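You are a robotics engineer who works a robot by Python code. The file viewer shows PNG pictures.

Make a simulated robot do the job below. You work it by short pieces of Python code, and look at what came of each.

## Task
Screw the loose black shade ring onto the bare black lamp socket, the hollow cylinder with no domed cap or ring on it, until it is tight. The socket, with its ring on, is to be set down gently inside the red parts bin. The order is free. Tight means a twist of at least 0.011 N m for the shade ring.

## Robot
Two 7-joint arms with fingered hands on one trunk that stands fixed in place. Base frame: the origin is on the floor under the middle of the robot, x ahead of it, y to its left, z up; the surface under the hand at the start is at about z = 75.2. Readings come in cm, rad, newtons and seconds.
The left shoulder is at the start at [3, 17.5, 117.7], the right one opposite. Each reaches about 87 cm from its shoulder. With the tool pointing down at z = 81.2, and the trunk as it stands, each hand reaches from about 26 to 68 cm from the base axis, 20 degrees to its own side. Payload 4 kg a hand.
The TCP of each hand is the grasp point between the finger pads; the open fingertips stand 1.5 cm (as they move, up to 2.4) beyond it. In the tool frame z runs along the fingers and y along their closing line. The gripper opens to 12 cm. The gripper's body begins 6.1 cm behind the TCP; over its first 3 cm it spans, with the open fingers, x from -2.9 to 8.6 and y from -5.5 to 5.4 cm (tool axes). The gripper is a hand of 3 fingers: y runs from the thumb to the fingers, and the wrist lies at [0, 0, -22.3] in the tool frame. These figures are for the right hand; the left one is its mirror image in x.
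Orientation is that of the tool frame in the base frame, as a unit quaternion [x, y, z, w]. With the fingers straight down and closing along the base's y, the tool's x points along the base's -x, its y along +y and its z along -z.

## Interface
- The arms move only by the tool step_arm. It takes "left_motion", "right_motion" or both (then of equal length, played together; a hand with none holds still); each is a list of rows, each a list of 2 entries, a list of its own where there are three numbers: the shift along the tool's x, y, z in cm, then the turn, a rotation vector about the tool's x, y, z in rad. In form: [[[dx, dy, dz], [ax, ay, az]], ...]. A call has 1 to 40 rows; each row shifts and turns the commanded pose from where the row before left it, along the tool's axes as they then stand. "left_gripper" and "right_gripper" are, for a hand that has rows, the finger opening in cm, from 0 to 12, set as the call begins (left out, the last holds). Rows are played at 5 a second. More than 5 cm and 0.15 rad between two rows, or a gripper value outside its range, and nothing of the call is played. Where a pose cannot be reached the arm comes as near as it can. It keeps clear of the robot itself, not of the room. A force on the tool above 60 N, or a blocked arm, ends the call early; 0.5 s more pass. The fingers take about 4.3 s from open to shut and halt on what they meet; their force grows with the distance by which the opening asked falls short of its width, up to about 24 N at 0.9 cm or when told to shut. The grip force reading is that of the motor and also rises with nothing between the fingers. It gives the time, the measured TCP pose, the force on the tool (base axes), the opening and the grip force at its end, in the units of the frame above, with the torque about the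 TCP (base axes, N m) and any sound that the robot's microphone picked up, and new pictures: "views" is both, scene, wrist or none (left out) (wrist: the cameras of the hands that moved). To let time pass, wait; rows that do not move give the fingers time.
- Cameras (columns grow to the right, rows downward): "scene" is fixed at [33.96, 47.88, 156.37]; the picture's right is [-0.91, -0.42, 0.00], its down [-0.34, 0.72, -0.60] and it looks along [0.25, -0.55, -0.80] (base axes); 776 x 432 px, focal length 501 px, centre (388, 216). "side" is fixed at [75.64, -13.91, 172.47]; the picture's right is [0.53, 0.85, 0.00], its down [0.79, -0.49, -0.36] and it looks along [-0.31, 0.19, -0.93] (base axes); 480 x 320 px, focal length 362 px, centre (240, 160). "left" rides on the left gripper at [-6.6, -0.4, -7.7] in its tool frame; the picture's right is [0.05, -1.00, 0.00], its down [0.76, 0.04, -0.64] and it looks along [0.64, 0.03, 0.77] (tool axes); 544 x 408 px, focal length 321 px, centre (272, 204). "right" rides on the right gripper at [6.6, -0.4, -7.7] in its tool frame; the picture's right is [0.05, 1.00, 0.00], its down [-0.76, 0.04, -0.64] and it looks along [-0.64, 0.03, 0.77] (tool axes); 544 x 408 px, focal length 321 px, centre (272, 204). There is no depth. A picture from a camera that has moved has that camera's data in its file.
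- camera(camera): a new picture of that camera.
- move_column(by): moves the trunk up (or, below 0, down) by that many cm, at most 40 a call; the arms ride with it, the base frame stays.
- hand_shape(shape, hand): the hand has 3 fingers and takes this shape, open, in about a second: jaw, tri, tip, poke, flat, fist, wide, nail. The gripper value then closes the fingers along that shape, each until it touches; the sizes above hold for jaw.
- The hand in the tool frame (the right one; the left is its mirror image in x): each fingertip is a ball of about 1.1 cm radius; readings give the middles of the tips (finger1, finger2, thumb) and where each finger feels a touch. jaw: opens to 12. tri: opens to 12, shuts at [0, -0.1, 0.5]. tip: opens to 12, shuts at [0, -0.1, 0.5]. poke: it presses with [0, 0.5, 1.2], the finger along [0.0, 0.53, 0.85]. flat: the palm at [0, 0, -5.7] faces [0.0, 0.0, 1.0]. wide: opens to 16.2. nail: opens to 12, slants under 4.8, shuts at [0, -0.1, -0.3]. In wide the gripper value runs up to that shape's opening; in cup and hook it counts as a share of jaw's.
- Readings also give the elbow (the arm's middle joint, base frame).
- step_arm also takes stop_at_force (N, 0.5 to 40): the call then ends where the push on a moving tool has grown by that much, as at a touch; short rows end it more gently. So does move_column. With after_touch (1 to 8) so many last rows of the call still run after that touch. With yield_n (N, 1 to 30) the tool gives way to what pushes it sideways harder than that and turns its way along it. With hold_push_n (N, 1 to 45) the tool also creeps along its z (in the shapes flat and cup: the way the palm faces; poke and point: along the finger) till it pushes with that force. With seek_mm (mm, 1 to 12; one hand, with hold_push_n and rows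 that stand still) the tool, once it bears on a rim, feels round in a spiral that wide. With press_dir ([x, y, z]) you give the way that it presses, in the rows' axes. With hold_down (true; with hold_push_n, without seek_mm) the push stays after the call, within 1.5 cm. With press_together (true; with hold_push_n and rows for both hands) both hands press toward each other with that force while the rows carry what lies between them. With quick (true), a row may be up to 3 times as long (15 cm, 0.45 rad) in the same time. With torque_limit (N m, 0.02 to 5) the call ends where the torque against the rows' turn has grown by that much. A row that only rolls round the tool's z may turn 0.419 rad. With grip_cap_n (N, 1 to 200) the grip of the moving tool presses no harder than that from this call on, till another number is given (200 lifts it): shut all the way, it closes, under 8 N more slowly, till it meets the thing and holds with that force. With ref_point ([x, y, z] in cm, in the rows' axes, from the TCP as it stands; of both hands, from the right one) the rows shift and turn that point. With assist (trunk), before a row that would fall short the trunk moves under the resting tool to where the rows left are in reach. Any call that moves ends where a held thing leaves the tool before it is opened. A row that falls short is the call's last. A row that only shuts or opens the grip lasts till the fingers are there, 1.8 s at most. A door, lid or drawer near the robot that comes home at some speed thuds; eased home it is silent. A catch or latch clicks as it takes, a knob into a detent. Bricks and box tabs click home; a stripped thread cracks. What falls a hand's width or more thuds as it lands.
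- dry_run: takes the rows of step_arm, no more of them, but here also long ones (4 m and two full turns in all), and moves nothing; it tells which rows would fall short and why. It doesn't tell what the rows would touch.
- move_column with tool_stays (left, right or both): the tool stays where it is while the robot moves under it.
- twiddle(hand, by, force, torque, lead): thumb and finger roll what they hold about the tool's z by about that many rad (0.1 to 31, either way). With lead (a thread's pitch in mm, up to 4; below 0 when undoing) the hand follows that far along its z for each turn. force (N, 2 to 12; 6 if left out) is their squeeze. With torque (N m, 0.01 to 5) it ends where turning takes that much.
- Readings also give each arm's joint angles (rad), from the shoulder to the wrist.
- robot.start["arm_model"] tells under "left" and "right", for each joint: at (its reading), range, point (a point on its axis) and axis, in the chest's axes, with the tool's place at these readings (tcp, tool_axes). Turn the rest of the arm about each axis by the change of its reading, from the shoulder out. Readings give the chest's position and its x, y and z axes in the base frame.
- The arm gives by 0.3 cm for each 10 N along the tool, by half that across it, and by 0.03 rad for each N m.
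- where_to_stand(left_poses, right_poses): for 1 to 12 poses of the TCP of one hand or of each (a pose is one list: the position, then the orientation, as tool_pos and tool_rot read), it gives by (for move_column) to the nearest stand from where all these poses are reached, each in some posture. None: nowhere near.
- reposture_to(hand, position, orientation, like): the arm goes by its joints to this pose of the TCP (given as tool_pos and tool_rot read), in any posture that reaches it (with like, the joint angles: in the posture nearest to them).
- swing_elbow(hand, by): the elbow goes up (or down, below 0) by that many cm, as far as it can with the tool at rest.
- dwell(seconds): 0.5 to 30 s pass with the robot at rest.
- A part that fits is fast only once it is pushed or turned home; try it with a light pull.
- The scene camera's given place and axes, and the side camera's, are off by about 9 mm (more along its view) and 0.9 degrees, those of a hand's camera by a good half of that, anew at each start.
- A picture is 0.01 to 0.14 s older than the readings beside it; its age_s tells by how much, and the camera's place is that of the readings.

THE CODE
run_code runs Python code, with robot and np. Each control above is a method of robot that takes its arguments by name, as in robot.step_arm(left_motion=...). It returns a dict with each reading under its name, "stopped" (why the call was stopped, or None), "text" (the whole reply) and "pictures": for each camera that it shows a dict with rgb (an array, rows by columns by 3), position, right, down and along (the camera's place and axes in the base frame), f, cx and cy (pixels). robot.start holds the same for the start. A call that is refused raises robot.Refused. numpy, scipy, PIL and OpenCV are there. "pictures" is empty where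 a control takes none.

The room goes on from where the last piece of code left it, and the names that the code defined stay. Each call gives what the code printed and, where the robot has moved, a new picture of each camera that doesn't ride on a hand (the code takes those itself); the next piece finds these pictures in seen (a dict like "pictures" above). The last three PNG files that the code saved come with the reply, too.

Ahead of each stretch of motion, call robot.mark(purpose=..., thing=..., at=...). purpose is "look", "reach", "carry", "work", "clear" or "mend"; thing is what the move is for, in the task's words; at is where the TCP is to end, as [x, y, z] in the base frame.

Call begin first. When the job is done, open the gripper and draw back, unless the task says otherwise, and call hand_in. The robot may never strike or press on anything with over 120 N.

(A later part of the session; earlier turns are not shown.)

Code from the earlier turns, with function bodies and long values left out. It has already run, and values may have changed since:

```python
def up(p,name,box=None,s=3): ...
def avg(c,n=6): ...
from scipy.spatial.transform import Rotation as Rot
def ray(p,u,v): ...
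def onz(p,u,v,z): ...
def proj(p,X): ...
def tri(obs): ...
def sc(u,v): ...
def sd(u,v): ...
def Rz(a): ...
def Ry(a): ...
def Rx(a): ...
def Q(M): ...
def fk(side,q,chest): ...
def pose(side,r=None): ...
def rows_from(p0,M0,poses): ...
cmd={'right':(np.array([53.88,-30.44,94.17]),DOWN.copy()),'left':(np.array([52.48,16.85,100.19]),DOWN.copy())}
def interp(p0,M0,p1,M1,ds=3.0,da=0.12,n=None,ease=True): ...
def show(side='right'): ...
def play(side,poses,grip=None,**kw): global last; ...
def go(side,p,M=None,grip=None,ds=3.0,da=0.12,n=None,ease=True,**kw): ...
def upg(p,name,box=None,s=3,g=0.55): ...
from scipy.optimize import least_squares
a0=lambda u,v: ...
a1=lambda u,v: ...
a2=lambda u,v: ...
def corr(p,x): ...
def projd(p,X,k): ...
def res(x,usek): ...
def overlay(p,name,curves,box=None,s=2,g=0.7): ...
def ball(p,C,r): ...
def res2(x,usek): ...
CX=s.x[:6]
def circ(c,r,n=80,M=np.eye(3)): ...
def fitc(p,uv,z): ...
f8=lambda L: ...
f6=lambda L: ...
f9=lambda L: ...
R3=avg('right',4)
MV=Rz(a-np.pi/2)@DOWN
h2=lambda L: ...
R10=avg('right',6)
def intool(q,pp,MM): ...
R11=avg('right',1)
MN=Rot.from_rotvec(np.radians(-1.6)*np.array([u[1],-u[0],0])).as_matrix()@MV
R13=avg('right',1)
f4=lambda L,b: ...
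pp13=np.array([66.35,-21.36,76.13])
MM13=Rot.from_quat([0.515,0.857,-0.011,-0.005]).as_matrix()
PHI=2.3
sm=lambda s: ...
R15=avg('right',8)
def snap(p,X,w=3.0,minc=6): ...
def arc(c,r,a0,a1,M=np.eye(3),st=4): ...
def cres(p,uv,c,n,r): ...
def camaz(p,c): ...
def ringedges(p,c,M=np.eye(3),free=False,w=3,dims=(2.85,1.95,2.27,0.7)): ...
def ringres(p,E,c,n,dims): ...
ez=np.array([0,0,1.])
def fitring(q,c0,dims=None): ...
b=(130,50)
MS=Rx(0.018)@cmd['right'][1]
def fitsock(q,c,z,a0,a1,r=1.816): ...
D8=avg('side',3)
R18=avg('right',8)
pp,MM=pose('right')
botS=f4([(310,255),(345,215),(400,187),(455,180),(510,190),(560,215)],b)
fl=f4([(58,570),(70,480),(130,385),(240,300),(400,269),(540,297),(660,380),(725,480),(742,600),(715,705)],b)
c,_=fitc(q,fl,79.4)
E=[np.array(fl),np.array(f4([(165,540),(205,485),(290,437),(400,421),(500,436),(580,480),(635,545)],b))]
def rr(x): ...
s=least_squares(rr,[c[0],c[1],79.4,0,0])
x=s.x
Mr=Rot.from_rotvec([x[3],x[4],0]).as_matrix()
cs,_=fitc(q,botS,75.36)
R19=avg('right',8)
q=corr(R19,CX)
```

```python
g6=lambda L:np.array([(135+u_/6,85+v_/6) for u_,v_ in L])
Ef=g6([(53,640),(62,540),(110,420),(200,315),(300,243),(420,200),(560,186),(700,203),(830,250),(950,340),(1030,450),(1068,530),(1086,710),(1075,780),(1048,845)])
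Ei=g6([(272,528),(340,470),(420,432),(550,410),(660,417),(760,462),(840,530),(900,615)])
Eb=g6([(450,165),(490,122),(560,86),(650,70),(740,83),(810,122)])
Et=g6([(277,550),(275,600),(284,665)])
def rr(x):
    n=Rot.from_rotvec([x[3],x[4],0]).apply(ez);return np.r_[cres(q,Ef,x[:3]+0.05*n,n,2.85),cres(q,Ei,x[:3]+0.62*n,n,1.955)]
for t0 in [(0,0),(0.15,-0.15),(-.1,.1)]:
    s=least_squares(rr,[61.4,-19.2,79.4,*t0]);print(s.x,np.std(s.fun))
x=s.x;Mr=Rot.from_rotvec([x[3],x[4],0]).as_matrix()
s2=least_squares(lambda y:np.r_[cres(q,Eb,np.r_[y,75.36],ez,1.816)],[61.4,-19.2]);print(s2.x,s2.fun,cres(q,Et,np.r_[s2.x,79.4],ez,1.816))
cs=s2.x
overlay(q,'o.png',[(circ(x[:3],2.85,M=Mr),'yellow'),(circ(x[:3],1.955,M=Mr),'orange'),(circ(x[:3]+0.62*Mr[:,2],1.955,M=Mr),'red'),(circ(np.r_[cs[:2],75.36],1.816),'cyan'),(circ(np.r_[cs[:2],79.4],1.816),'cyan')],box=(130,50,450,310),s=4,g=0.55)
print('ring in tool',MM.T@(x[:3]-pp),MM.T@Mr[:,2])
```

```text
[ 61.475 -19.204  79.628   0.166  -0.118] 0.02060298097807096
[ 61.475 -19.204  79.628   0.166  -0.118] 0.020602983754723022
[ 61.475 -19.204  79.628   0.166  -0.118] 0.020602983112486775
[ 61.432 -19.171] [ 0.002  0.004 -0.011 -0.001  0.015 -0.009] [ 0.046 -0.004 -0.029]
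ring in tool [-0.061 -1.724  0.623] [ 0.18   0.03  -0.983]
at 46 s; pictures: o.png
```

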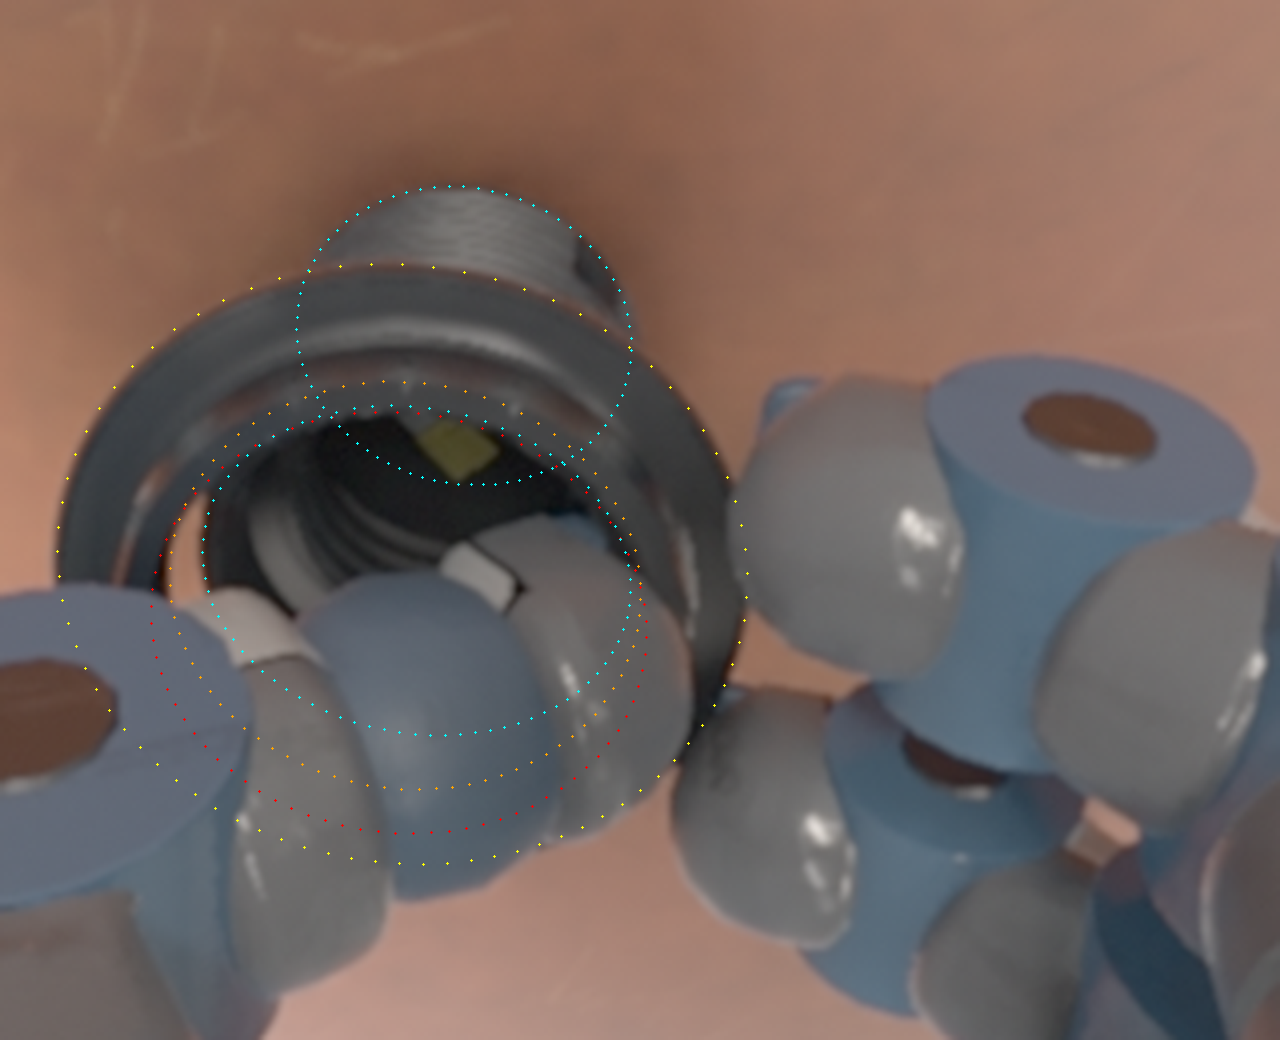

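```python
cmd['right']=(np.array([59.754,-18.592,80.22]),MS)
rc2=MM.T@(x[:3]-pp)
Cc=cmd['right'][0]+MS@rc2
M2=Rot.from_rotvec([-0.15,0.10,0]).as_matrix()@MS
Cn=Cc+[-0.03,0.0,-0.3]
robot.mark(purpose="mend",thing="black shade ring",at=list(Cn-M2@rc2))
go('right',Cn-M2@rc2,M2,n=5)
R20=avg('right',1);upg(R20,'a.png',(130,50,450,310),4)
```

```text
t: 47.0
right_tool_pos: [59.96, -18.45, 80.05]
right_tool_rot: [-0.571, 0.817, -0.036, -0.07]
right_wrist_force: [-0.4, 0.1, 2.0]
right_ft_torque: [-0.03, -0.03, -0.03]
right_grip_width: 0.06
right_grasp_force: 5.1
right_shape: nail
right_fingertips: [[1.48, 1.63, -0.17], [-1.61, 1.47, -0.32], [0.02, -0.79, -0.47]]
right_touch: [[0.87, 0.87, 0.71], [-0.99, 0.71, 0.5], [0.2, -0.04, 0.52]]
right_joint angles: [0.079, 1.04, 0.257, 1.086, -0.747, 1.262, -2.391]
right_elbow: [33.29, -23.59, 112.08]
right joints allow a turn about the tool's z of: [6.109, -0.698]
trunk travel left (down, up): [-5.9, 48.1]
chest position: [0.01, 0.02, 99.78]
at 47 s; pictures: scene, side, a.png
```

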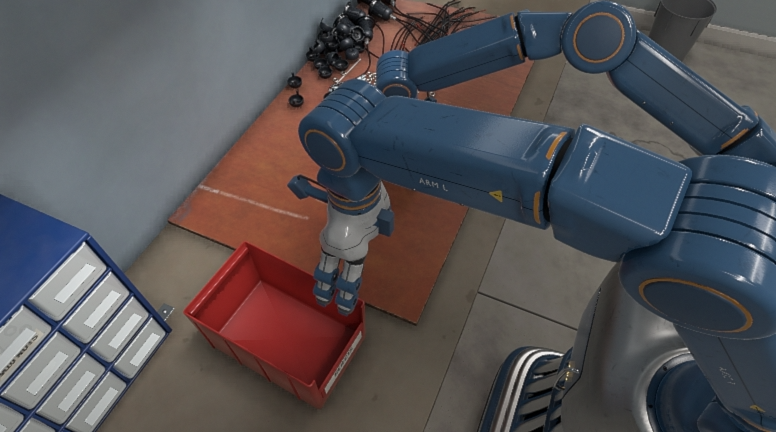

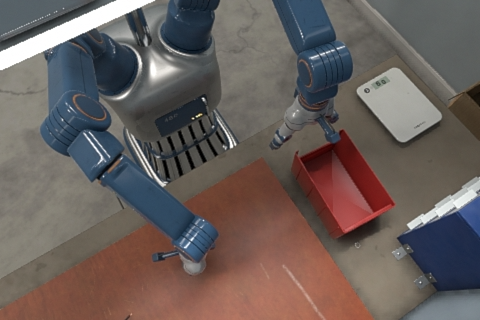

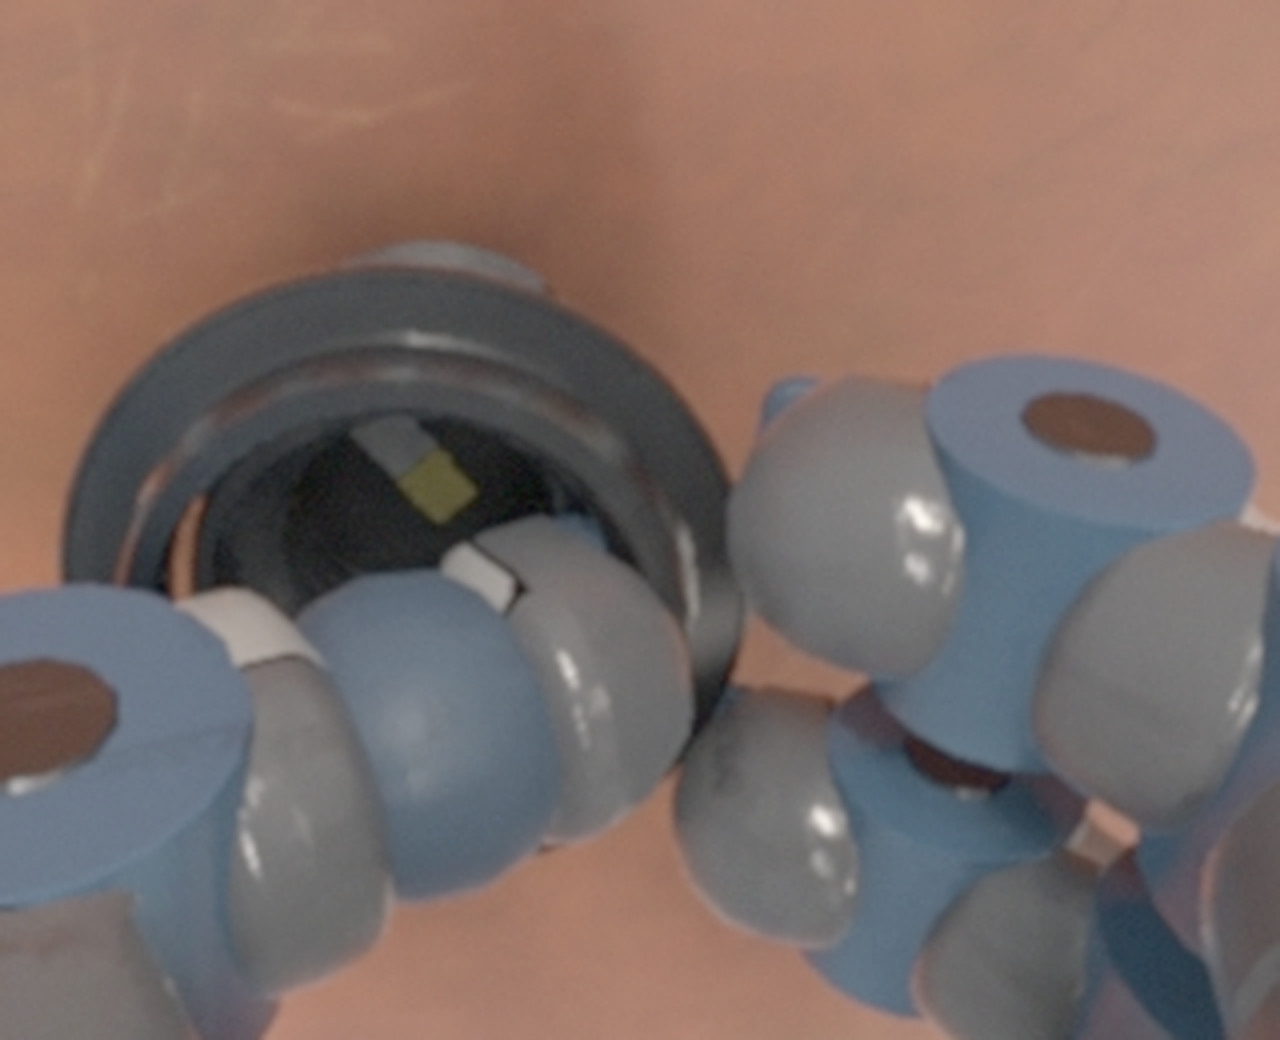

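```python
p0,M0=cmd['right']
MW=Rz(PHI+0.35)@MV
pU=np.array([61.5,-18.95,83.2])
robot.mark(purpose="mend",thing="black shade ring",at=list(pU))
poses=[(p0,M0)]*3+[(p0+[0,0,0.3],M0),(p0+[0,0,0.9],M0)]+interp(p0+[0,0,1.5],M0,pU,MW,n=5)
play('right',poses,grip=1.3)
R21=avg('right',4);upg(R21,'a.png',(130,20,450,280),4)
```

```text
t: 50.3
right_tool_pos: [61.53, -19.03, 83.12]
right_tool_rot: [-0.707, 0.708, 0.001, 0.002]
right_wrist_force: [0.4, 0.2, -0.2]
right_ft_torque: [-0.01, 0.01, 0.03]
right_grip_width: 1.32
right_grasp_force: 0.0
right_shape: nail
right_fingertips: [[1.48, 1.64, -0.32], [-1.66, 1.79, -0.33], [0.02, -1.83, -0.52]]
right_joint angles: [0.178, 0.99, 0.389, 1.065, -0.719, 1.236, -2.812]
right_elbow: [32.1, -26.56, 112.97]
right joints allow a turn about the tool's z of: [6.283, -0.175]
trunk travel left (down, up): [-5.9, 48.1]
chest position: [0.01, 0.02, 99.78]
at 50 s; pictures: scene, side, a.png
```

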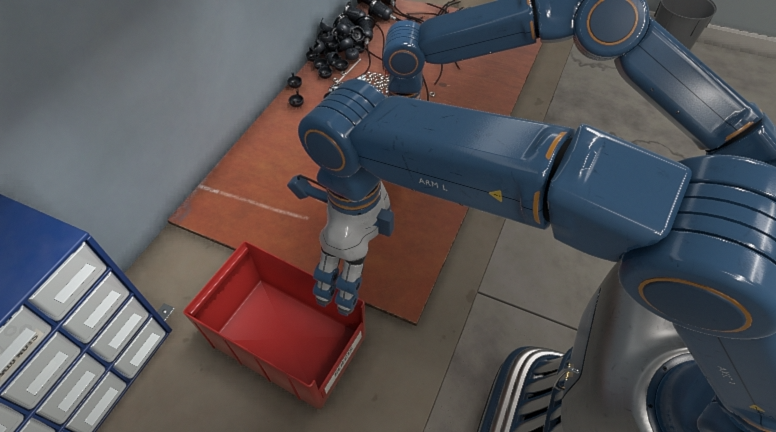

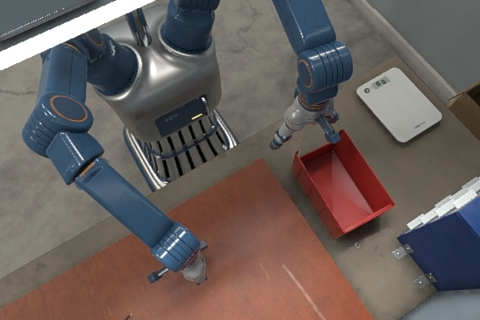

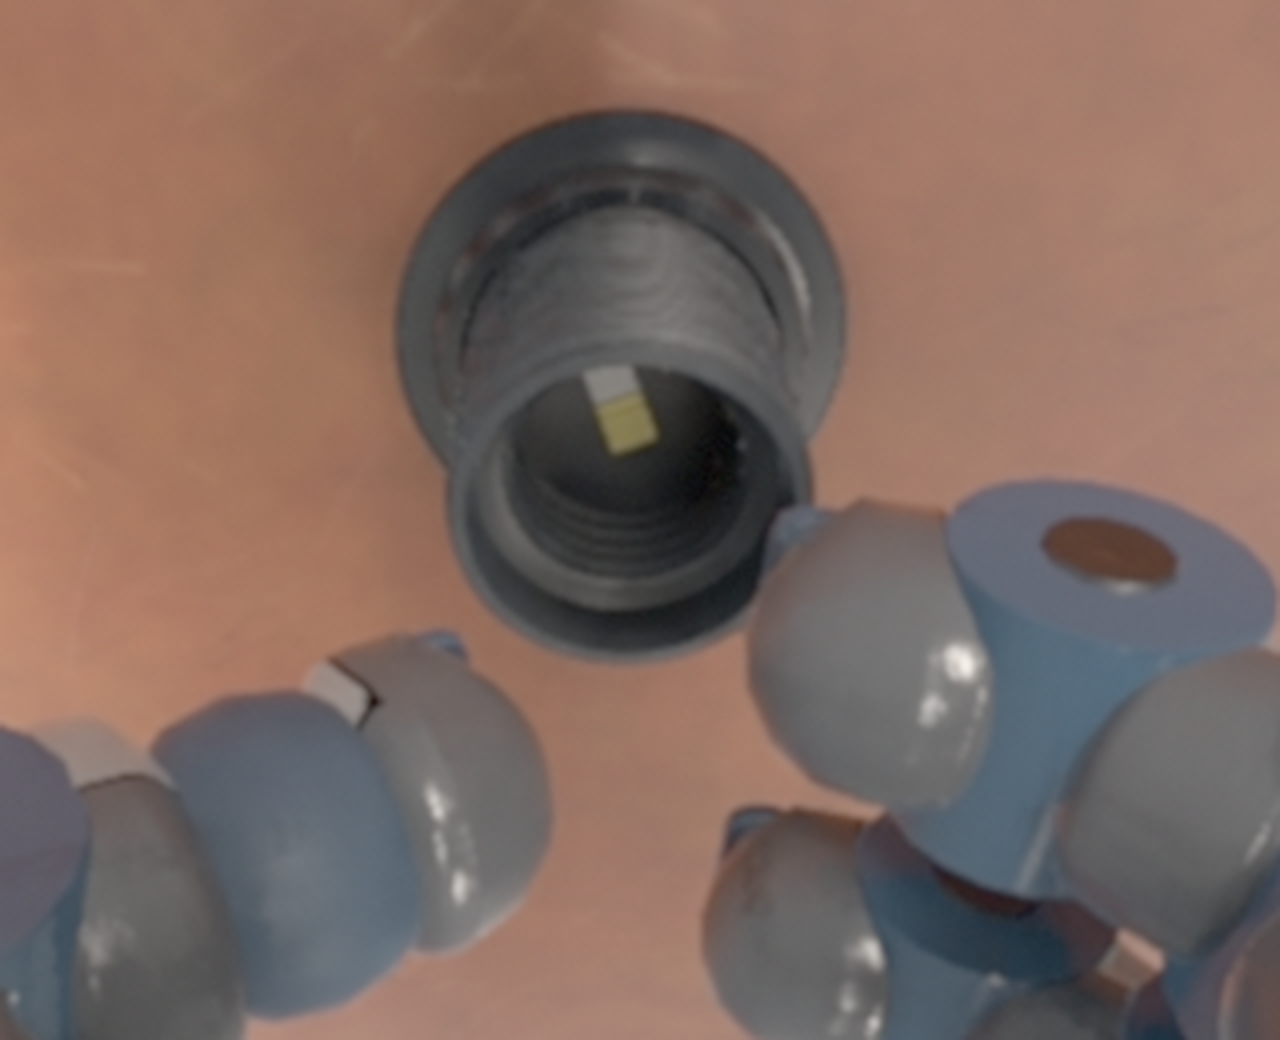

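```python
R21=avg('right',8);q=corr(R21,CX);b=(130,20)
topS=f4([(446,500),(460,560),(510,620),(570,652),(625,661),(690,651),(740,625),(813,490)],b)
fl=f4([(395,330),(410,245),(470,165),(550,120),(630,108),(720,128),(800,195),(846,310),(835,390),(415,420),(440,465),(812,435)],b)
print(fitc(q,topS,79.4))
for z in [75.4,76,76.5,77]: print(z,fitc(q,fl,z))
def rr(x):
    n=Rot.from_rotvec([x[3],x[4],0]).apply(ez);return cres(q,np.array(fl),x[:3]+0.05*n,n,2.85)
s=least_squares(rr,[61.4,-19.2,76.4,0,0]);print(s.x,np.std(s.fun))
L=avg('left',2);up(L,'l.png',s=2)
```

```text
(array([ 61.466, -19.381,   1.85 ]), np.float64(0.026232013040205615))
75.4 (array([ 61.52 , -19.34 ,   2.819]), np.float64(0.03152443138368888))
76 (array([ 61.553, -19.607,   2.709]), np.float64(0.030291926039237804))
76.5 (array([ 61.58 , -19.83 ,   2.617]), np.float64(0.029264838257992754))
77 (array([ 61.608, -20.052,   2.526]), np.float64(0.02823775048654742))
[ 61.507 -19.239  75.135   0.031   0.004] 0.014285313925399298
at 50 s; pictures: l.png
```

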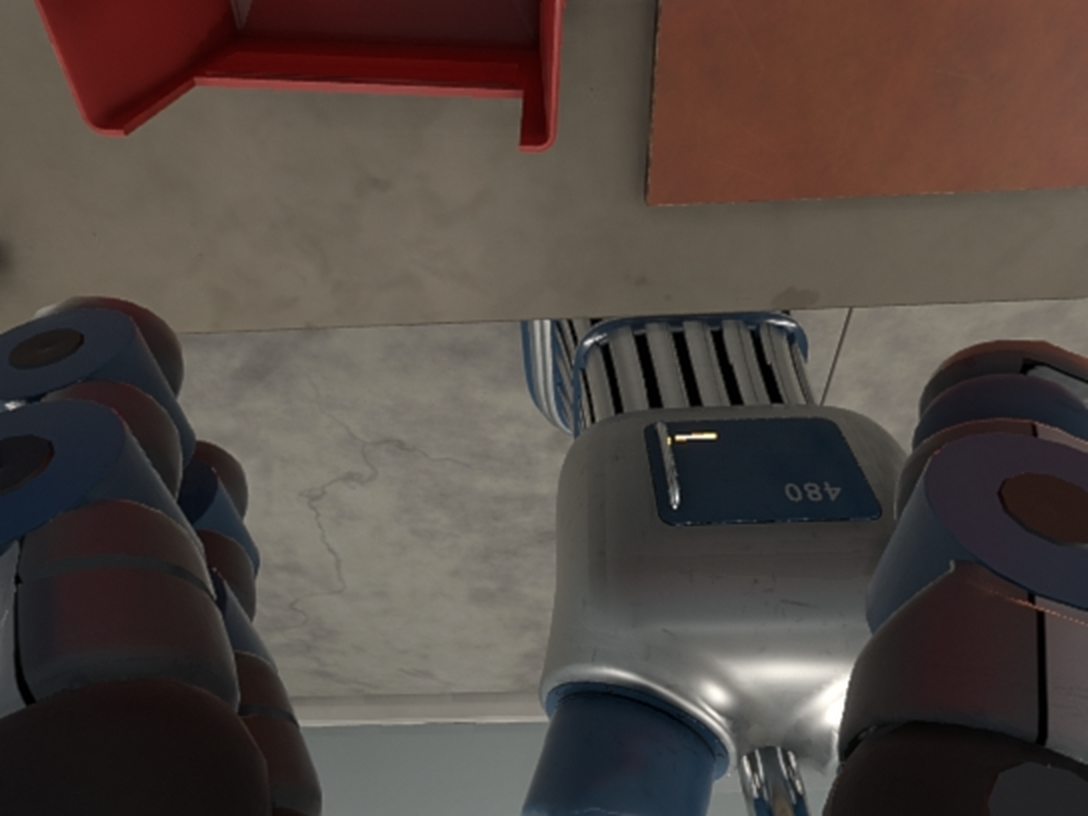

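```python
pp15=np.array([60.11,-18.52,81.16]);MM15=Rot.from_quat([-0.573,0.82,-0.012,0.009]).as_matrix()
qt=intool(corr(R15,CX),pp15,MM15);print(qt['position'])
pp,MM=pose('right');print(intool(corr(R21,CX),pp,MM)['position'],intool(corr(R13,CX),pp13,MM13)['position'])
def sph(qt,pts,xx):
    def f(y):
        C=np.array([xx,y[0],y[1]]);o=[]
        for u_,v_ in pts:
            oo,d=ray(qt,u_,v_);w=C-oo;o.append(np.linalg.norm(w-d*(w@d))-y[2])
        return o
    s=least_squares(f,[-3 if xx==0 else 3,0,1]);return s.x,np.std(s.fun)
b=(130,50)
print('thumb',sph(qt,f4([(290,540),(340,590),(372,680),(350,760),(290,815)],b),0))
print('f1',sph(qt,f4([(985,440),(950,500),(948,570),(1000,650),(1090,690)],b),1.5))
print('f2',sph(qt,f4([(890,740),(863,810),(875,880),(930,930),(1010,952)],b),-1.5))
print('ring',MM15.T@(np.array([60.329,-18.796,80.247])-pp15))
```

```text
[ 7.101 -0.926 -7.44 ]
[ 7.105 -0.853 -7.656] [ 6.957 -0.733 -7.66 ]
thumb (array([-3.37 , -0.203,  1.235]), np.float64(0.013992643589786509))
f1 (array([3.37 , 0.307, 1.152]), np.float64(0.008102532505414515))
f2 (array([3.272, 0.047, 1.113]), np.float64(0.014584667459090752))
ring [ 0.185 -0.273  0.921]
at 50 s; pictures: none, as the robot has not moved
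```

```python
MN2=Rz(PHI+0.35)@MN
u2=MW[:,1];print(u2,MW[:,0])
Cr=np.array([61.51,-19.30,0])
pD=Cr+0.2*u2-0.05*MW[:,0];pD[2]=76.75
robot.mark(purpose="mend",thing="black shade ring",at=list(pD-[0,0,0.6]))
p0,M0=cmd['right']
pm=pD.copy();pm[2]=81.3
play('right',interp(p0,M0,pm,MN2,n=5,ease=False)+interp(pm,MN2,pD,MN2,n=6,ease=False),grip=4.7)
R22=avg('right',3);upg(R22,'a.png',(130,80,450,340),4)
```

```text
[-1.     0.003  0.   ] [-0.003 -1.     0.   ]
t: 52.9
right_tool_pos: [61.46, -19.34, 76.59]
right_tool_rot: [-0.707, 0.707, -0.009, 0.012]
right_wrist_force: [-0.6, 0.7, 0.4]
right_ft_torque: [-0.01, 0.04, 0.01]
right_grip_width: 4.73
right_grasp_force: 0.0
right_shape: nail
right_fingertips: [[1.41, 3.35, -0.46], [-1.59, 3.35, -0.28], [0.03, -3.42, -0.57]]
right_joint angles: [0.218, 1.054, 0.356, 1.14, -0.763, 1.07, -2.775]
right_elbow: [33.19, -27.36, 110.7]
right joints allow a turn about the tool's z of: [6.283, -0.349]
trunk travel left (down, up): [-5.9, 48.1]
chest position: [0.0, 0.02, 99.78]
at 53 s; pictures: scene, side, a.png
```

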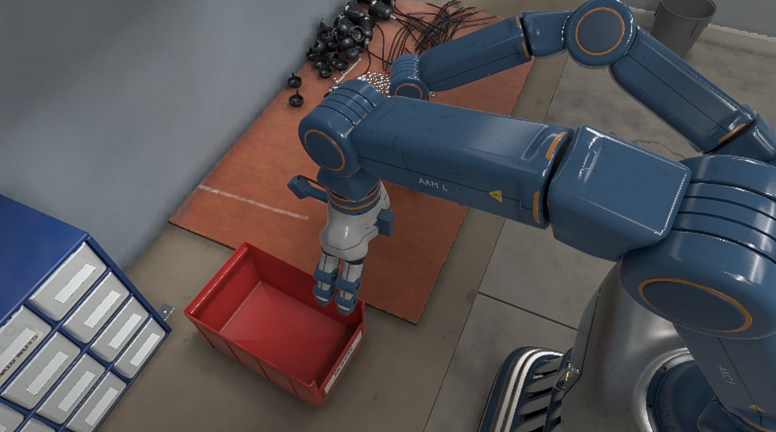

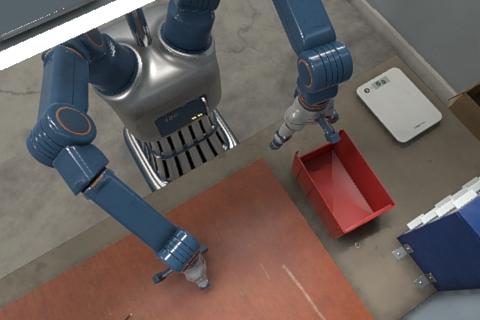

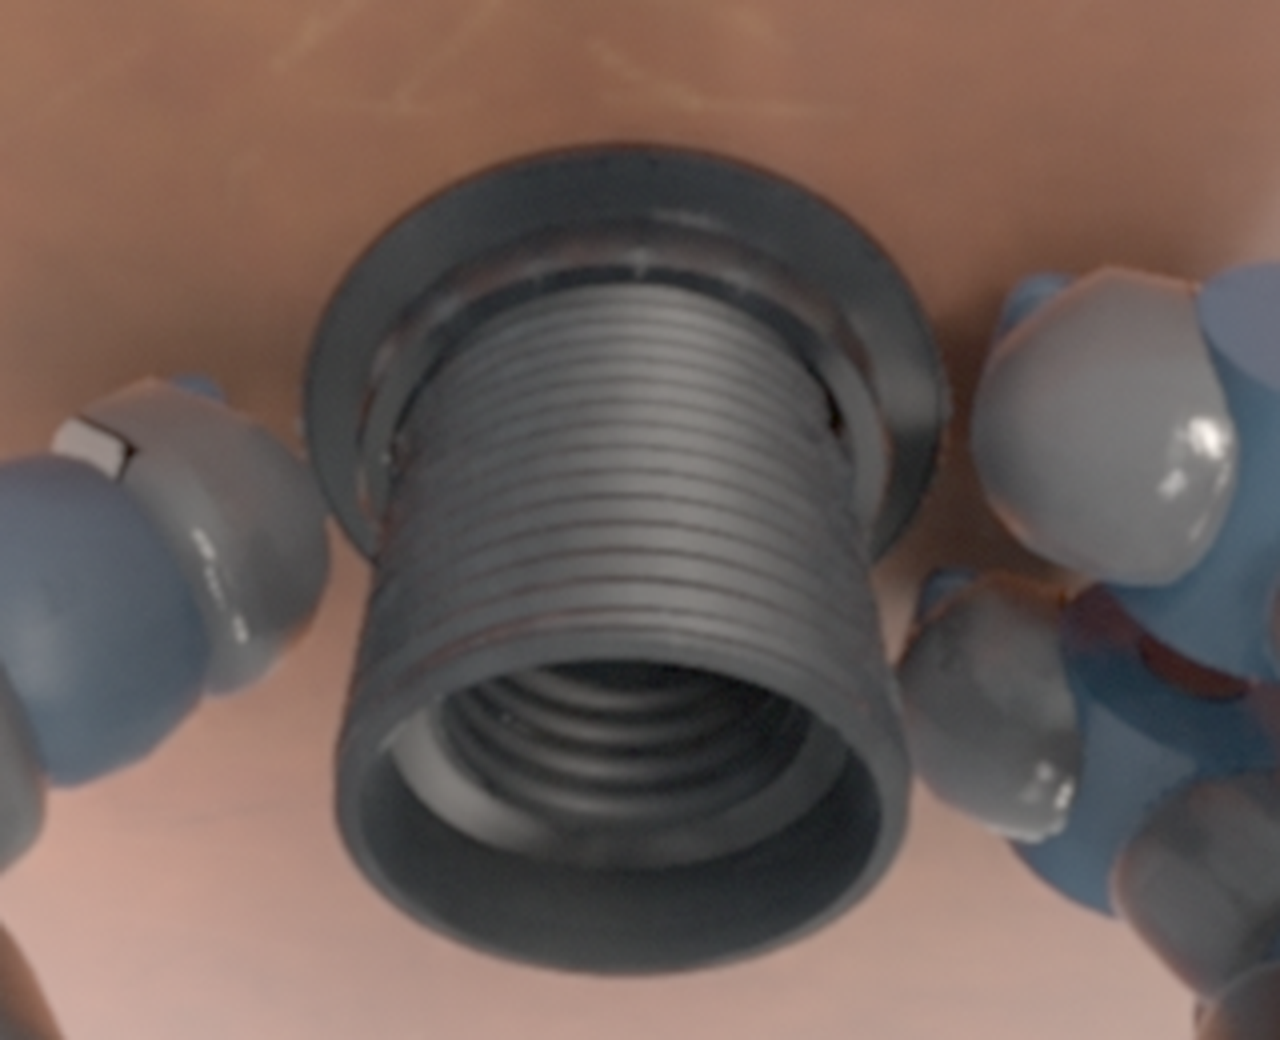

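```python
R22=avg('right',10);q=corr(R22,CX);b=(130,80)
def flfit(q,c0,a0=-100,a1=100):
    c=np.array(c0,float)
    for it in range(3):
        A=camaz(q,c);E=snap(q,arc(c+0.05*ez,2.85,A+a0,A+a1,st=2),4 if it==0 else 2)
        s=least_squares(lambda x:cres(q,E,x+0.05*ez,ez,2.85),c,loss='soft_l1',f_scale=0.02);c=s.x
    return c,np.std(s.fun),len(E)
print('now',flfit(q,[61.5,-19.35,75.35]))
print('R21',flfit(corr(R21,CX),[61.5,-19.35,75.35]))
print('R10',flfit(corr(R10,CX),[66.42,-21.23,75.35]))
print('R11',flfit(corr(R11,CX),[66.42,-21.23,75.35]))
print('R3',flfit(corr(R3,CX),[69.4,-19.35,75.35]))
top=f4([(334,780),(360,865),(440,935),(540,968),(630,975),(740,962),(840,910),(895,840),(911,770)],b)
for z in [79.2,79.3,79.4,79.5]: print(z,fitc(q,top,z))
```

```text
now (array([ 61.447, -19.293,  75.09 ]), np.float64(0.008744361152570075), 83)
R21 (array([ 61.488, -19.278,  75.234]), np.float64(0.005668104563422664), 101)
R10 (array([ 66.436, -21.269,  75.185]), np.float64(0.0076593649843518475), 101)
R11 (array([ 66.332, -21.268,  75.034]), np.float64(0.02051562175343122), 89)
R3 (array([ 69.389, -19.386,  75.003]), np.float64(0.008326498708915943), 101)
79.2 (array([ 61.433, -19.228,   1.881]), np.float64(0.06948623966257061))
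79.3 (array([ 61.444, -19.373,   1.843]), np.float64(0.06809227307632493))
79.4 (array([ 61.456, -19.518,   1.805]), np.float64(0.06669830651141706))
79.5 (array([ 61.467, -19.662,   1.768]), np.float64(0.06530433990956985))
at 53 s; pictures: none, as the robot has not moved
```

```python
MN2=Rot.from_rotvec(np.radians(-2.0)*np.array([u2[1],-u2[0],0])).as_matrix()@MW
pE=pD+0.2*u2;pE[2]=76.25
play('right',[((pE+pD)/2,MN2),(pE,MN2)]+[(pE,MN2)]*5,hold_push_n=3)
play('right',[(pE,MN2)]*7,grip=3.4,grip_cap_n=5,hold_push_n=3)
R23=avg('right',1);upg(R23,'a.png',(130,80,450,340),4)
```

```text
t: 54.4
right_tool_pos: [61.33, -19.2, 75.97]
right_tool_rot: [-0.706, 0.708, -0.01, 0.013]
right_wrist_force: [-0.2, 1.3, 3.6]
right_mean force: [0.25, 0.1, 3.48]
right_ft_torque: [0.03, 0.09, -0.02]
right_grip_width: 4.7
right_grasp_force: 0.1
right_shape: nail
right_fingertips: [[1.54, 3.38, -0.23], [-1.49, 3.38, -0.31], [0.03, -3.42, -0.57]]
right_touch: [[1.59, 3.29, 0.71], [-1.47, 3.25, 0.66], -]
right_joint angles: [0.218, 1.056, 0.349, 1.157, -0.77, 1.047, -2.763]
right_elbow: [33.19, -27.36, 110.7]
right joints allow a turn about the tool's z of: [6.283, -0.349]
trunk travel left (down, up): [-5.9, 48.1]
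chest position: [-0.02, 0.03, 99.78]
t: 56.4
right_tool_pos: [61.29, -19.21, 75.98]
right_tool_rot: [-0.706, 0.708, -0.01, 0.014]
right_wrist_force: [-0.8, 0.8, 2.1]
right_mean force: [-0.66, 0.03, 2.72]
right_ft_torque: [0.08, 0.06, 0.01]
right_grip_width: 4.15
right_grasp_force: 5.0
right_shape: nail
right_fingertips: [[1.53, 3.05, -0.31], [-1.56, 3.15, -0.3], [-0.03, -3.25, -0.5]]
right_touch: [[0.95, 2.39, 0.69], [-1.25, 2.93, 0.68], [-0.03, -2.59, 0.26]]
right_joint angles: [0.22, 1.054, 0.351, 1.161, -0.77, 1.047, -2.763]
right_elbow: [33.34, -27.21, 110.52]
right joints allow a turn about the tool's z of: [6.283, -0.349]
trunk travel left (down, up): [-5.9, 48.1]
chest position: [-0.02, 0.02, 99.78]
at 56 s; pictures: scene, side, a.png
```

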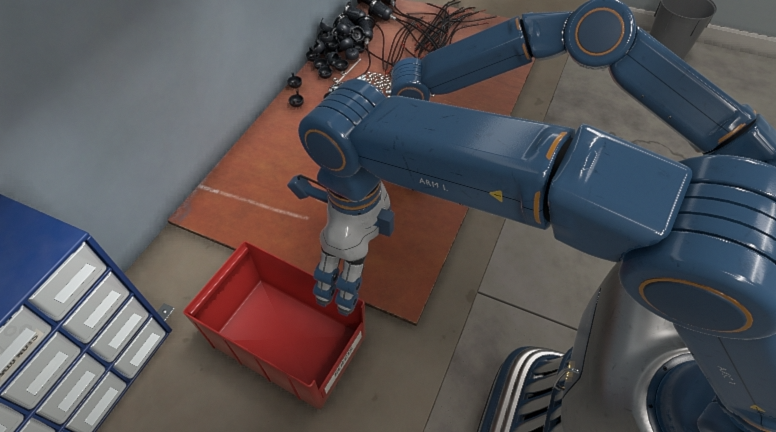

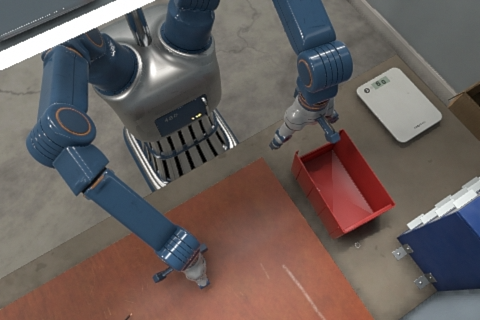

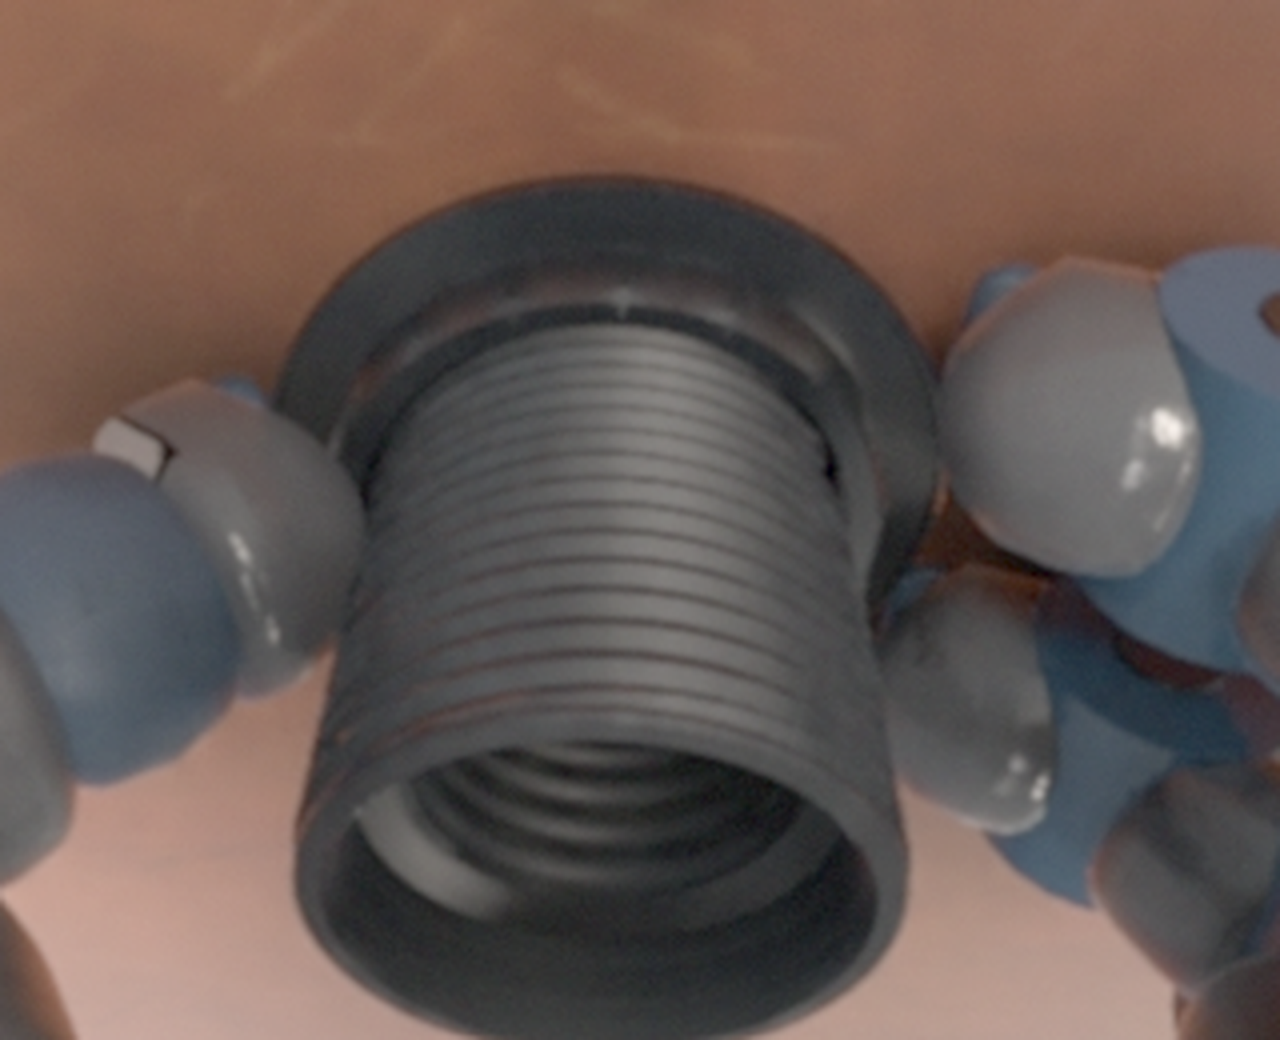

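```python
cmd['right']=(np.r_[pE[:2],75.9],MN2)
robot.mark(purpose="mend",thing="black shade ring",at=[pE[0],pE[1],81.0])
go('right',np.r_[pE[:2],77.3],MN2,n=5)
R24=avg('right',1);upg(R24,'a.png',(130,60,450,320),4)
```

```text
t: 57.9
right_tool_pos: [61.13, -19.2, 77.27]
right_tool_rot: [-0.707, 0.707, -0.012, 0.013]
right_wrist_force: [-0.7, 1.0, 0.7]
right_ft_torque: [0.0, 0.0, -0.01]
right_grip_width: 4.1
right_grasp_force: 5.0
right_shape: nail
right_fingertips: [[1.53, 3.05, -0.31], [-1.56, 3.15, -0.3], [-0.04, -3.17, -0.51]]
right_touch: [[0.85, 2.37, 0.7], [-1.01, 2.46, 0.73], [-0.12, -2.76, 0.41]]
right_joint angles: [0.215, 1.033, 0.356, 1.164, -0.763, 1.065, -2.765]
right_elbow: [32.95, -27.25, 111.22]
right joints allow a turn about the tool's z of: [6.283, -0.349]
trunk travel left (down, up): [-5.9, 48.1]
chest position: [0.01, 0.02, 99.78]
at 58 s; pictures: scene, side, a.png
```

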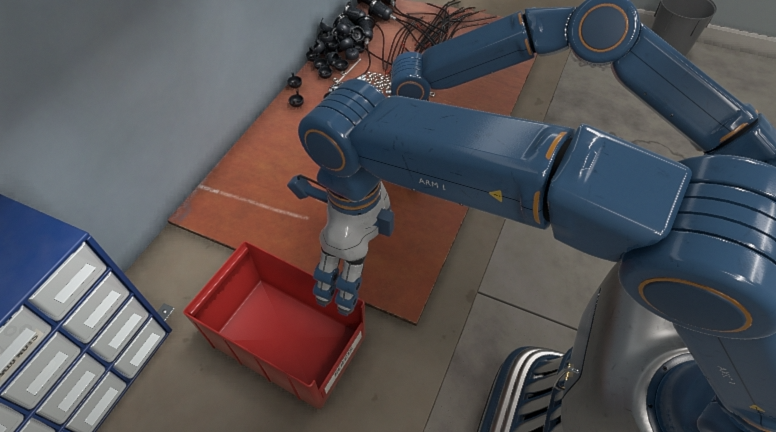

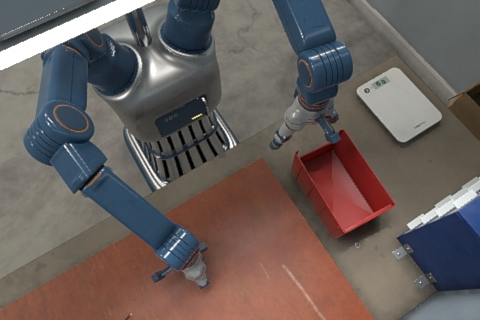

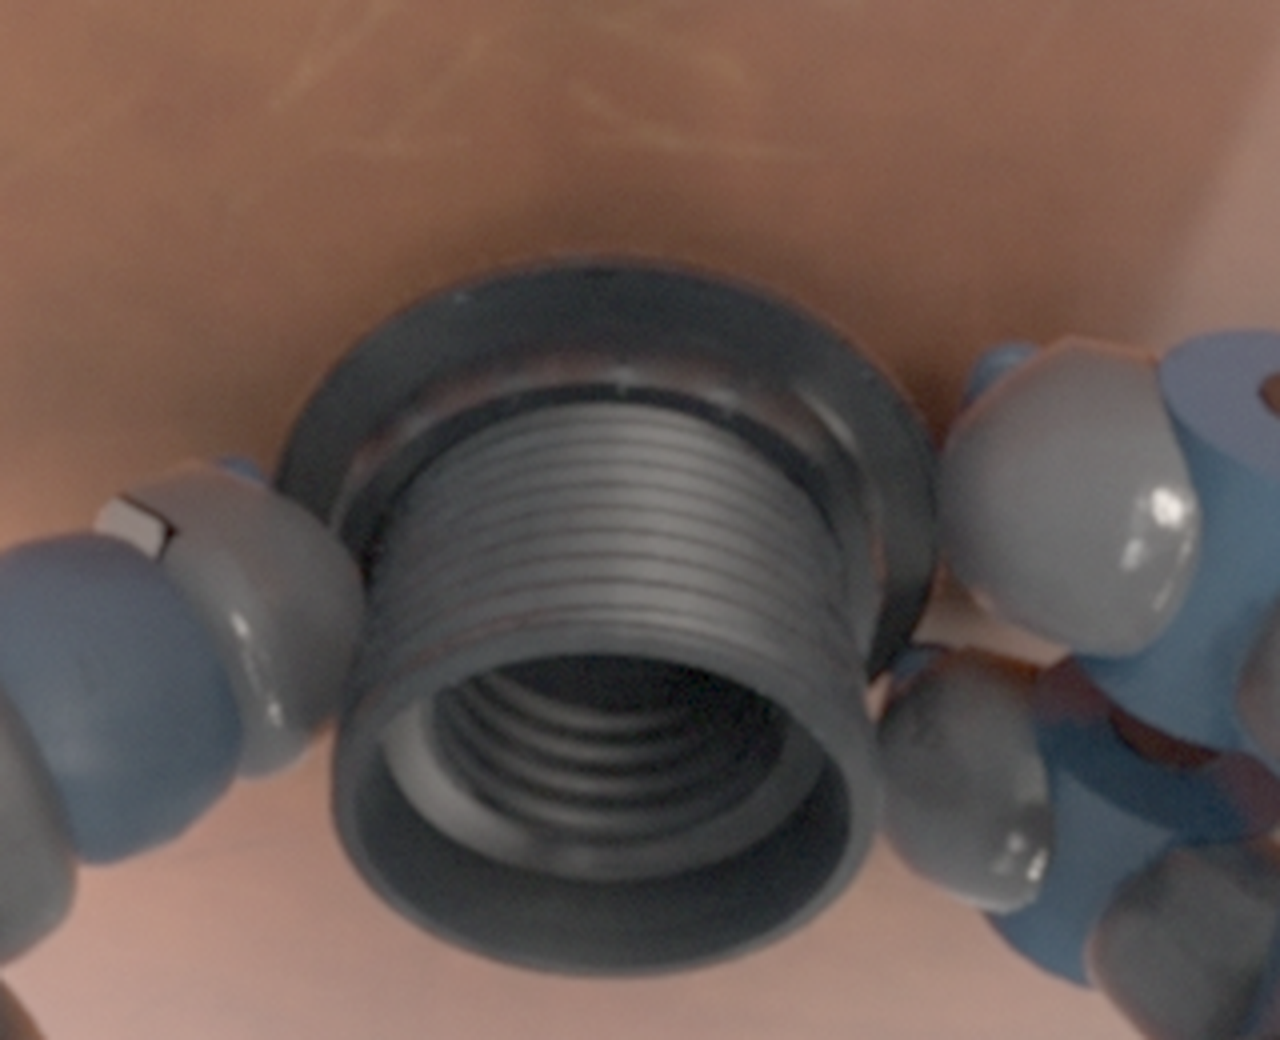

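```python
go('right',np.r_[pE[:2],79.9],MN2,n=8)
R25=avg('right',3);upg(R25,'a.png',(130,50,450,310),4)
```

```text
t: 59.8
right_tool_pos: [61.27, -19.22, 79.98]
right_tool_rot: [-0.707, 0.707, -0.012, 0.013]
right_wrist_force: [0.7, -0.7, -0.5]
right_ft_torque: [-0.02, 0.0, 0.0]
right_grip_width: 4.05
right_grasp_force: 4.6
right_shape: nail
right_fingertips: [[1.53, 3.05, -0.31], [-1.56, 3.15, -0.3], [-0.08, -3.34, -0.54]]
right_touch: [[0.89, 2.42, 0.7], [-0.94, 2.52, 0.64], [-0.09, -2.78, 0.49]]
right_joint angles: [0.206, 0.991, 0.368, 1.161, -0.745, 1.11, -2.775]
right_elbow: [32.47, -27.14, 112.41]
right joints allow a turn about the tool's z of: [6.283, -0.349]
trunk travel left (down, up): [-5.9, 48.1]
chest position: [0.01, 0.02, 99.78]
at 60 s; pictures: scene, side, a.png
```

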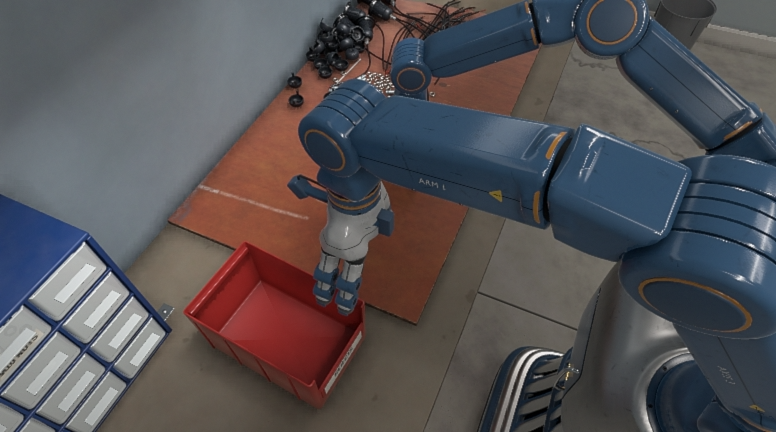

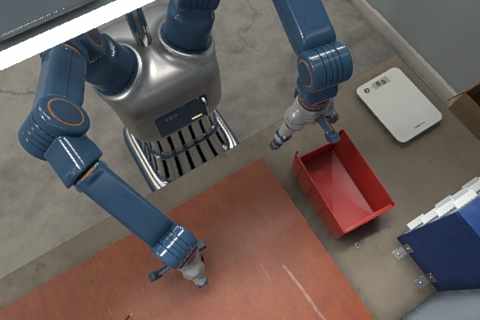

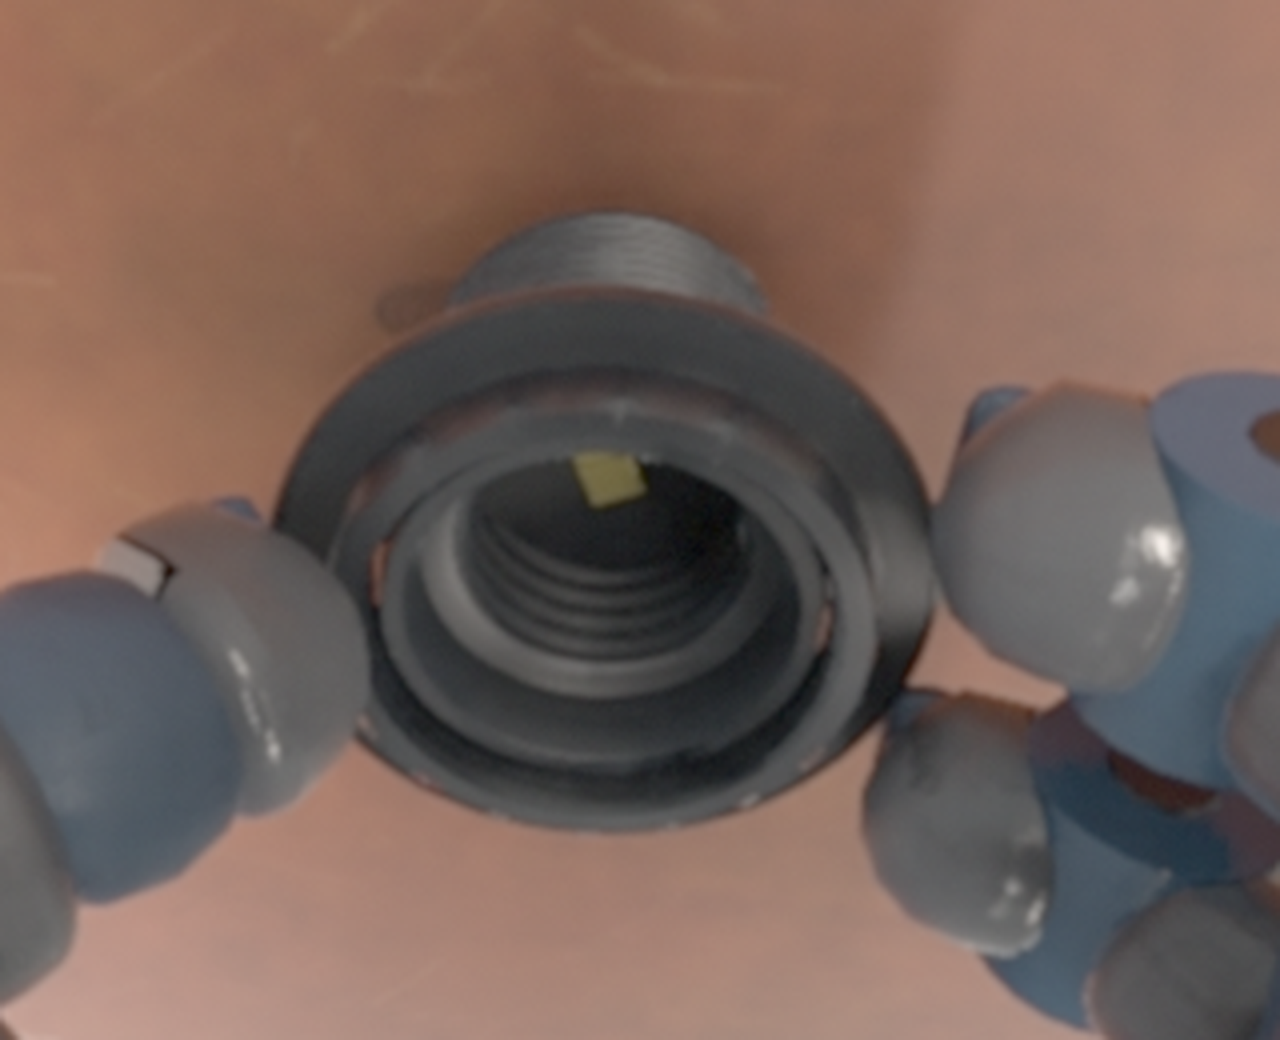

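```python
go('right',np.r_[pE[:2],80.55],MN2,n=4,ease=False)
R26=avg('right',3);upg(R26,'a.png',(130,50,450,310),4)
```

```text
t: 60.7
right_tool_pos: [61.21, -19.26, 80.61]
right_tool_rot: [-0.707, 0.707, -0.012, 0.013]
right_wrist_force: [-0.5, -0.3, -0.5]
right_ft_torque: [-0.01, 0.02, 0.01]
right_grip_width: 4.05
right_grasp_force: 5.1
right_shape: nail
right_fingertips: [[1.53, 3.05, -0.31], [-1.56, 3.15, -0.3], [-0.08, -3.34, -0.54]]
right_touch: [[0.88, 2.38, 0.67], [-0.93, 2.53, 0.72], [-0.14, -2.8, 0.51]]
right_joint angles: [0.204, 0.984, 0.372, 1.157, -0.742, 1.121, -2.777]
right_elbow: [32.13, -27.19, 112.81]
right joints allow a turn about the tool's z of: [6.283, -0.349]
trunk travel left (down, up): [-5.9, 48.1]
chest position: [0.0, 0.02, 99.78]
at 61 s; pictures: scene, side, a.png
```

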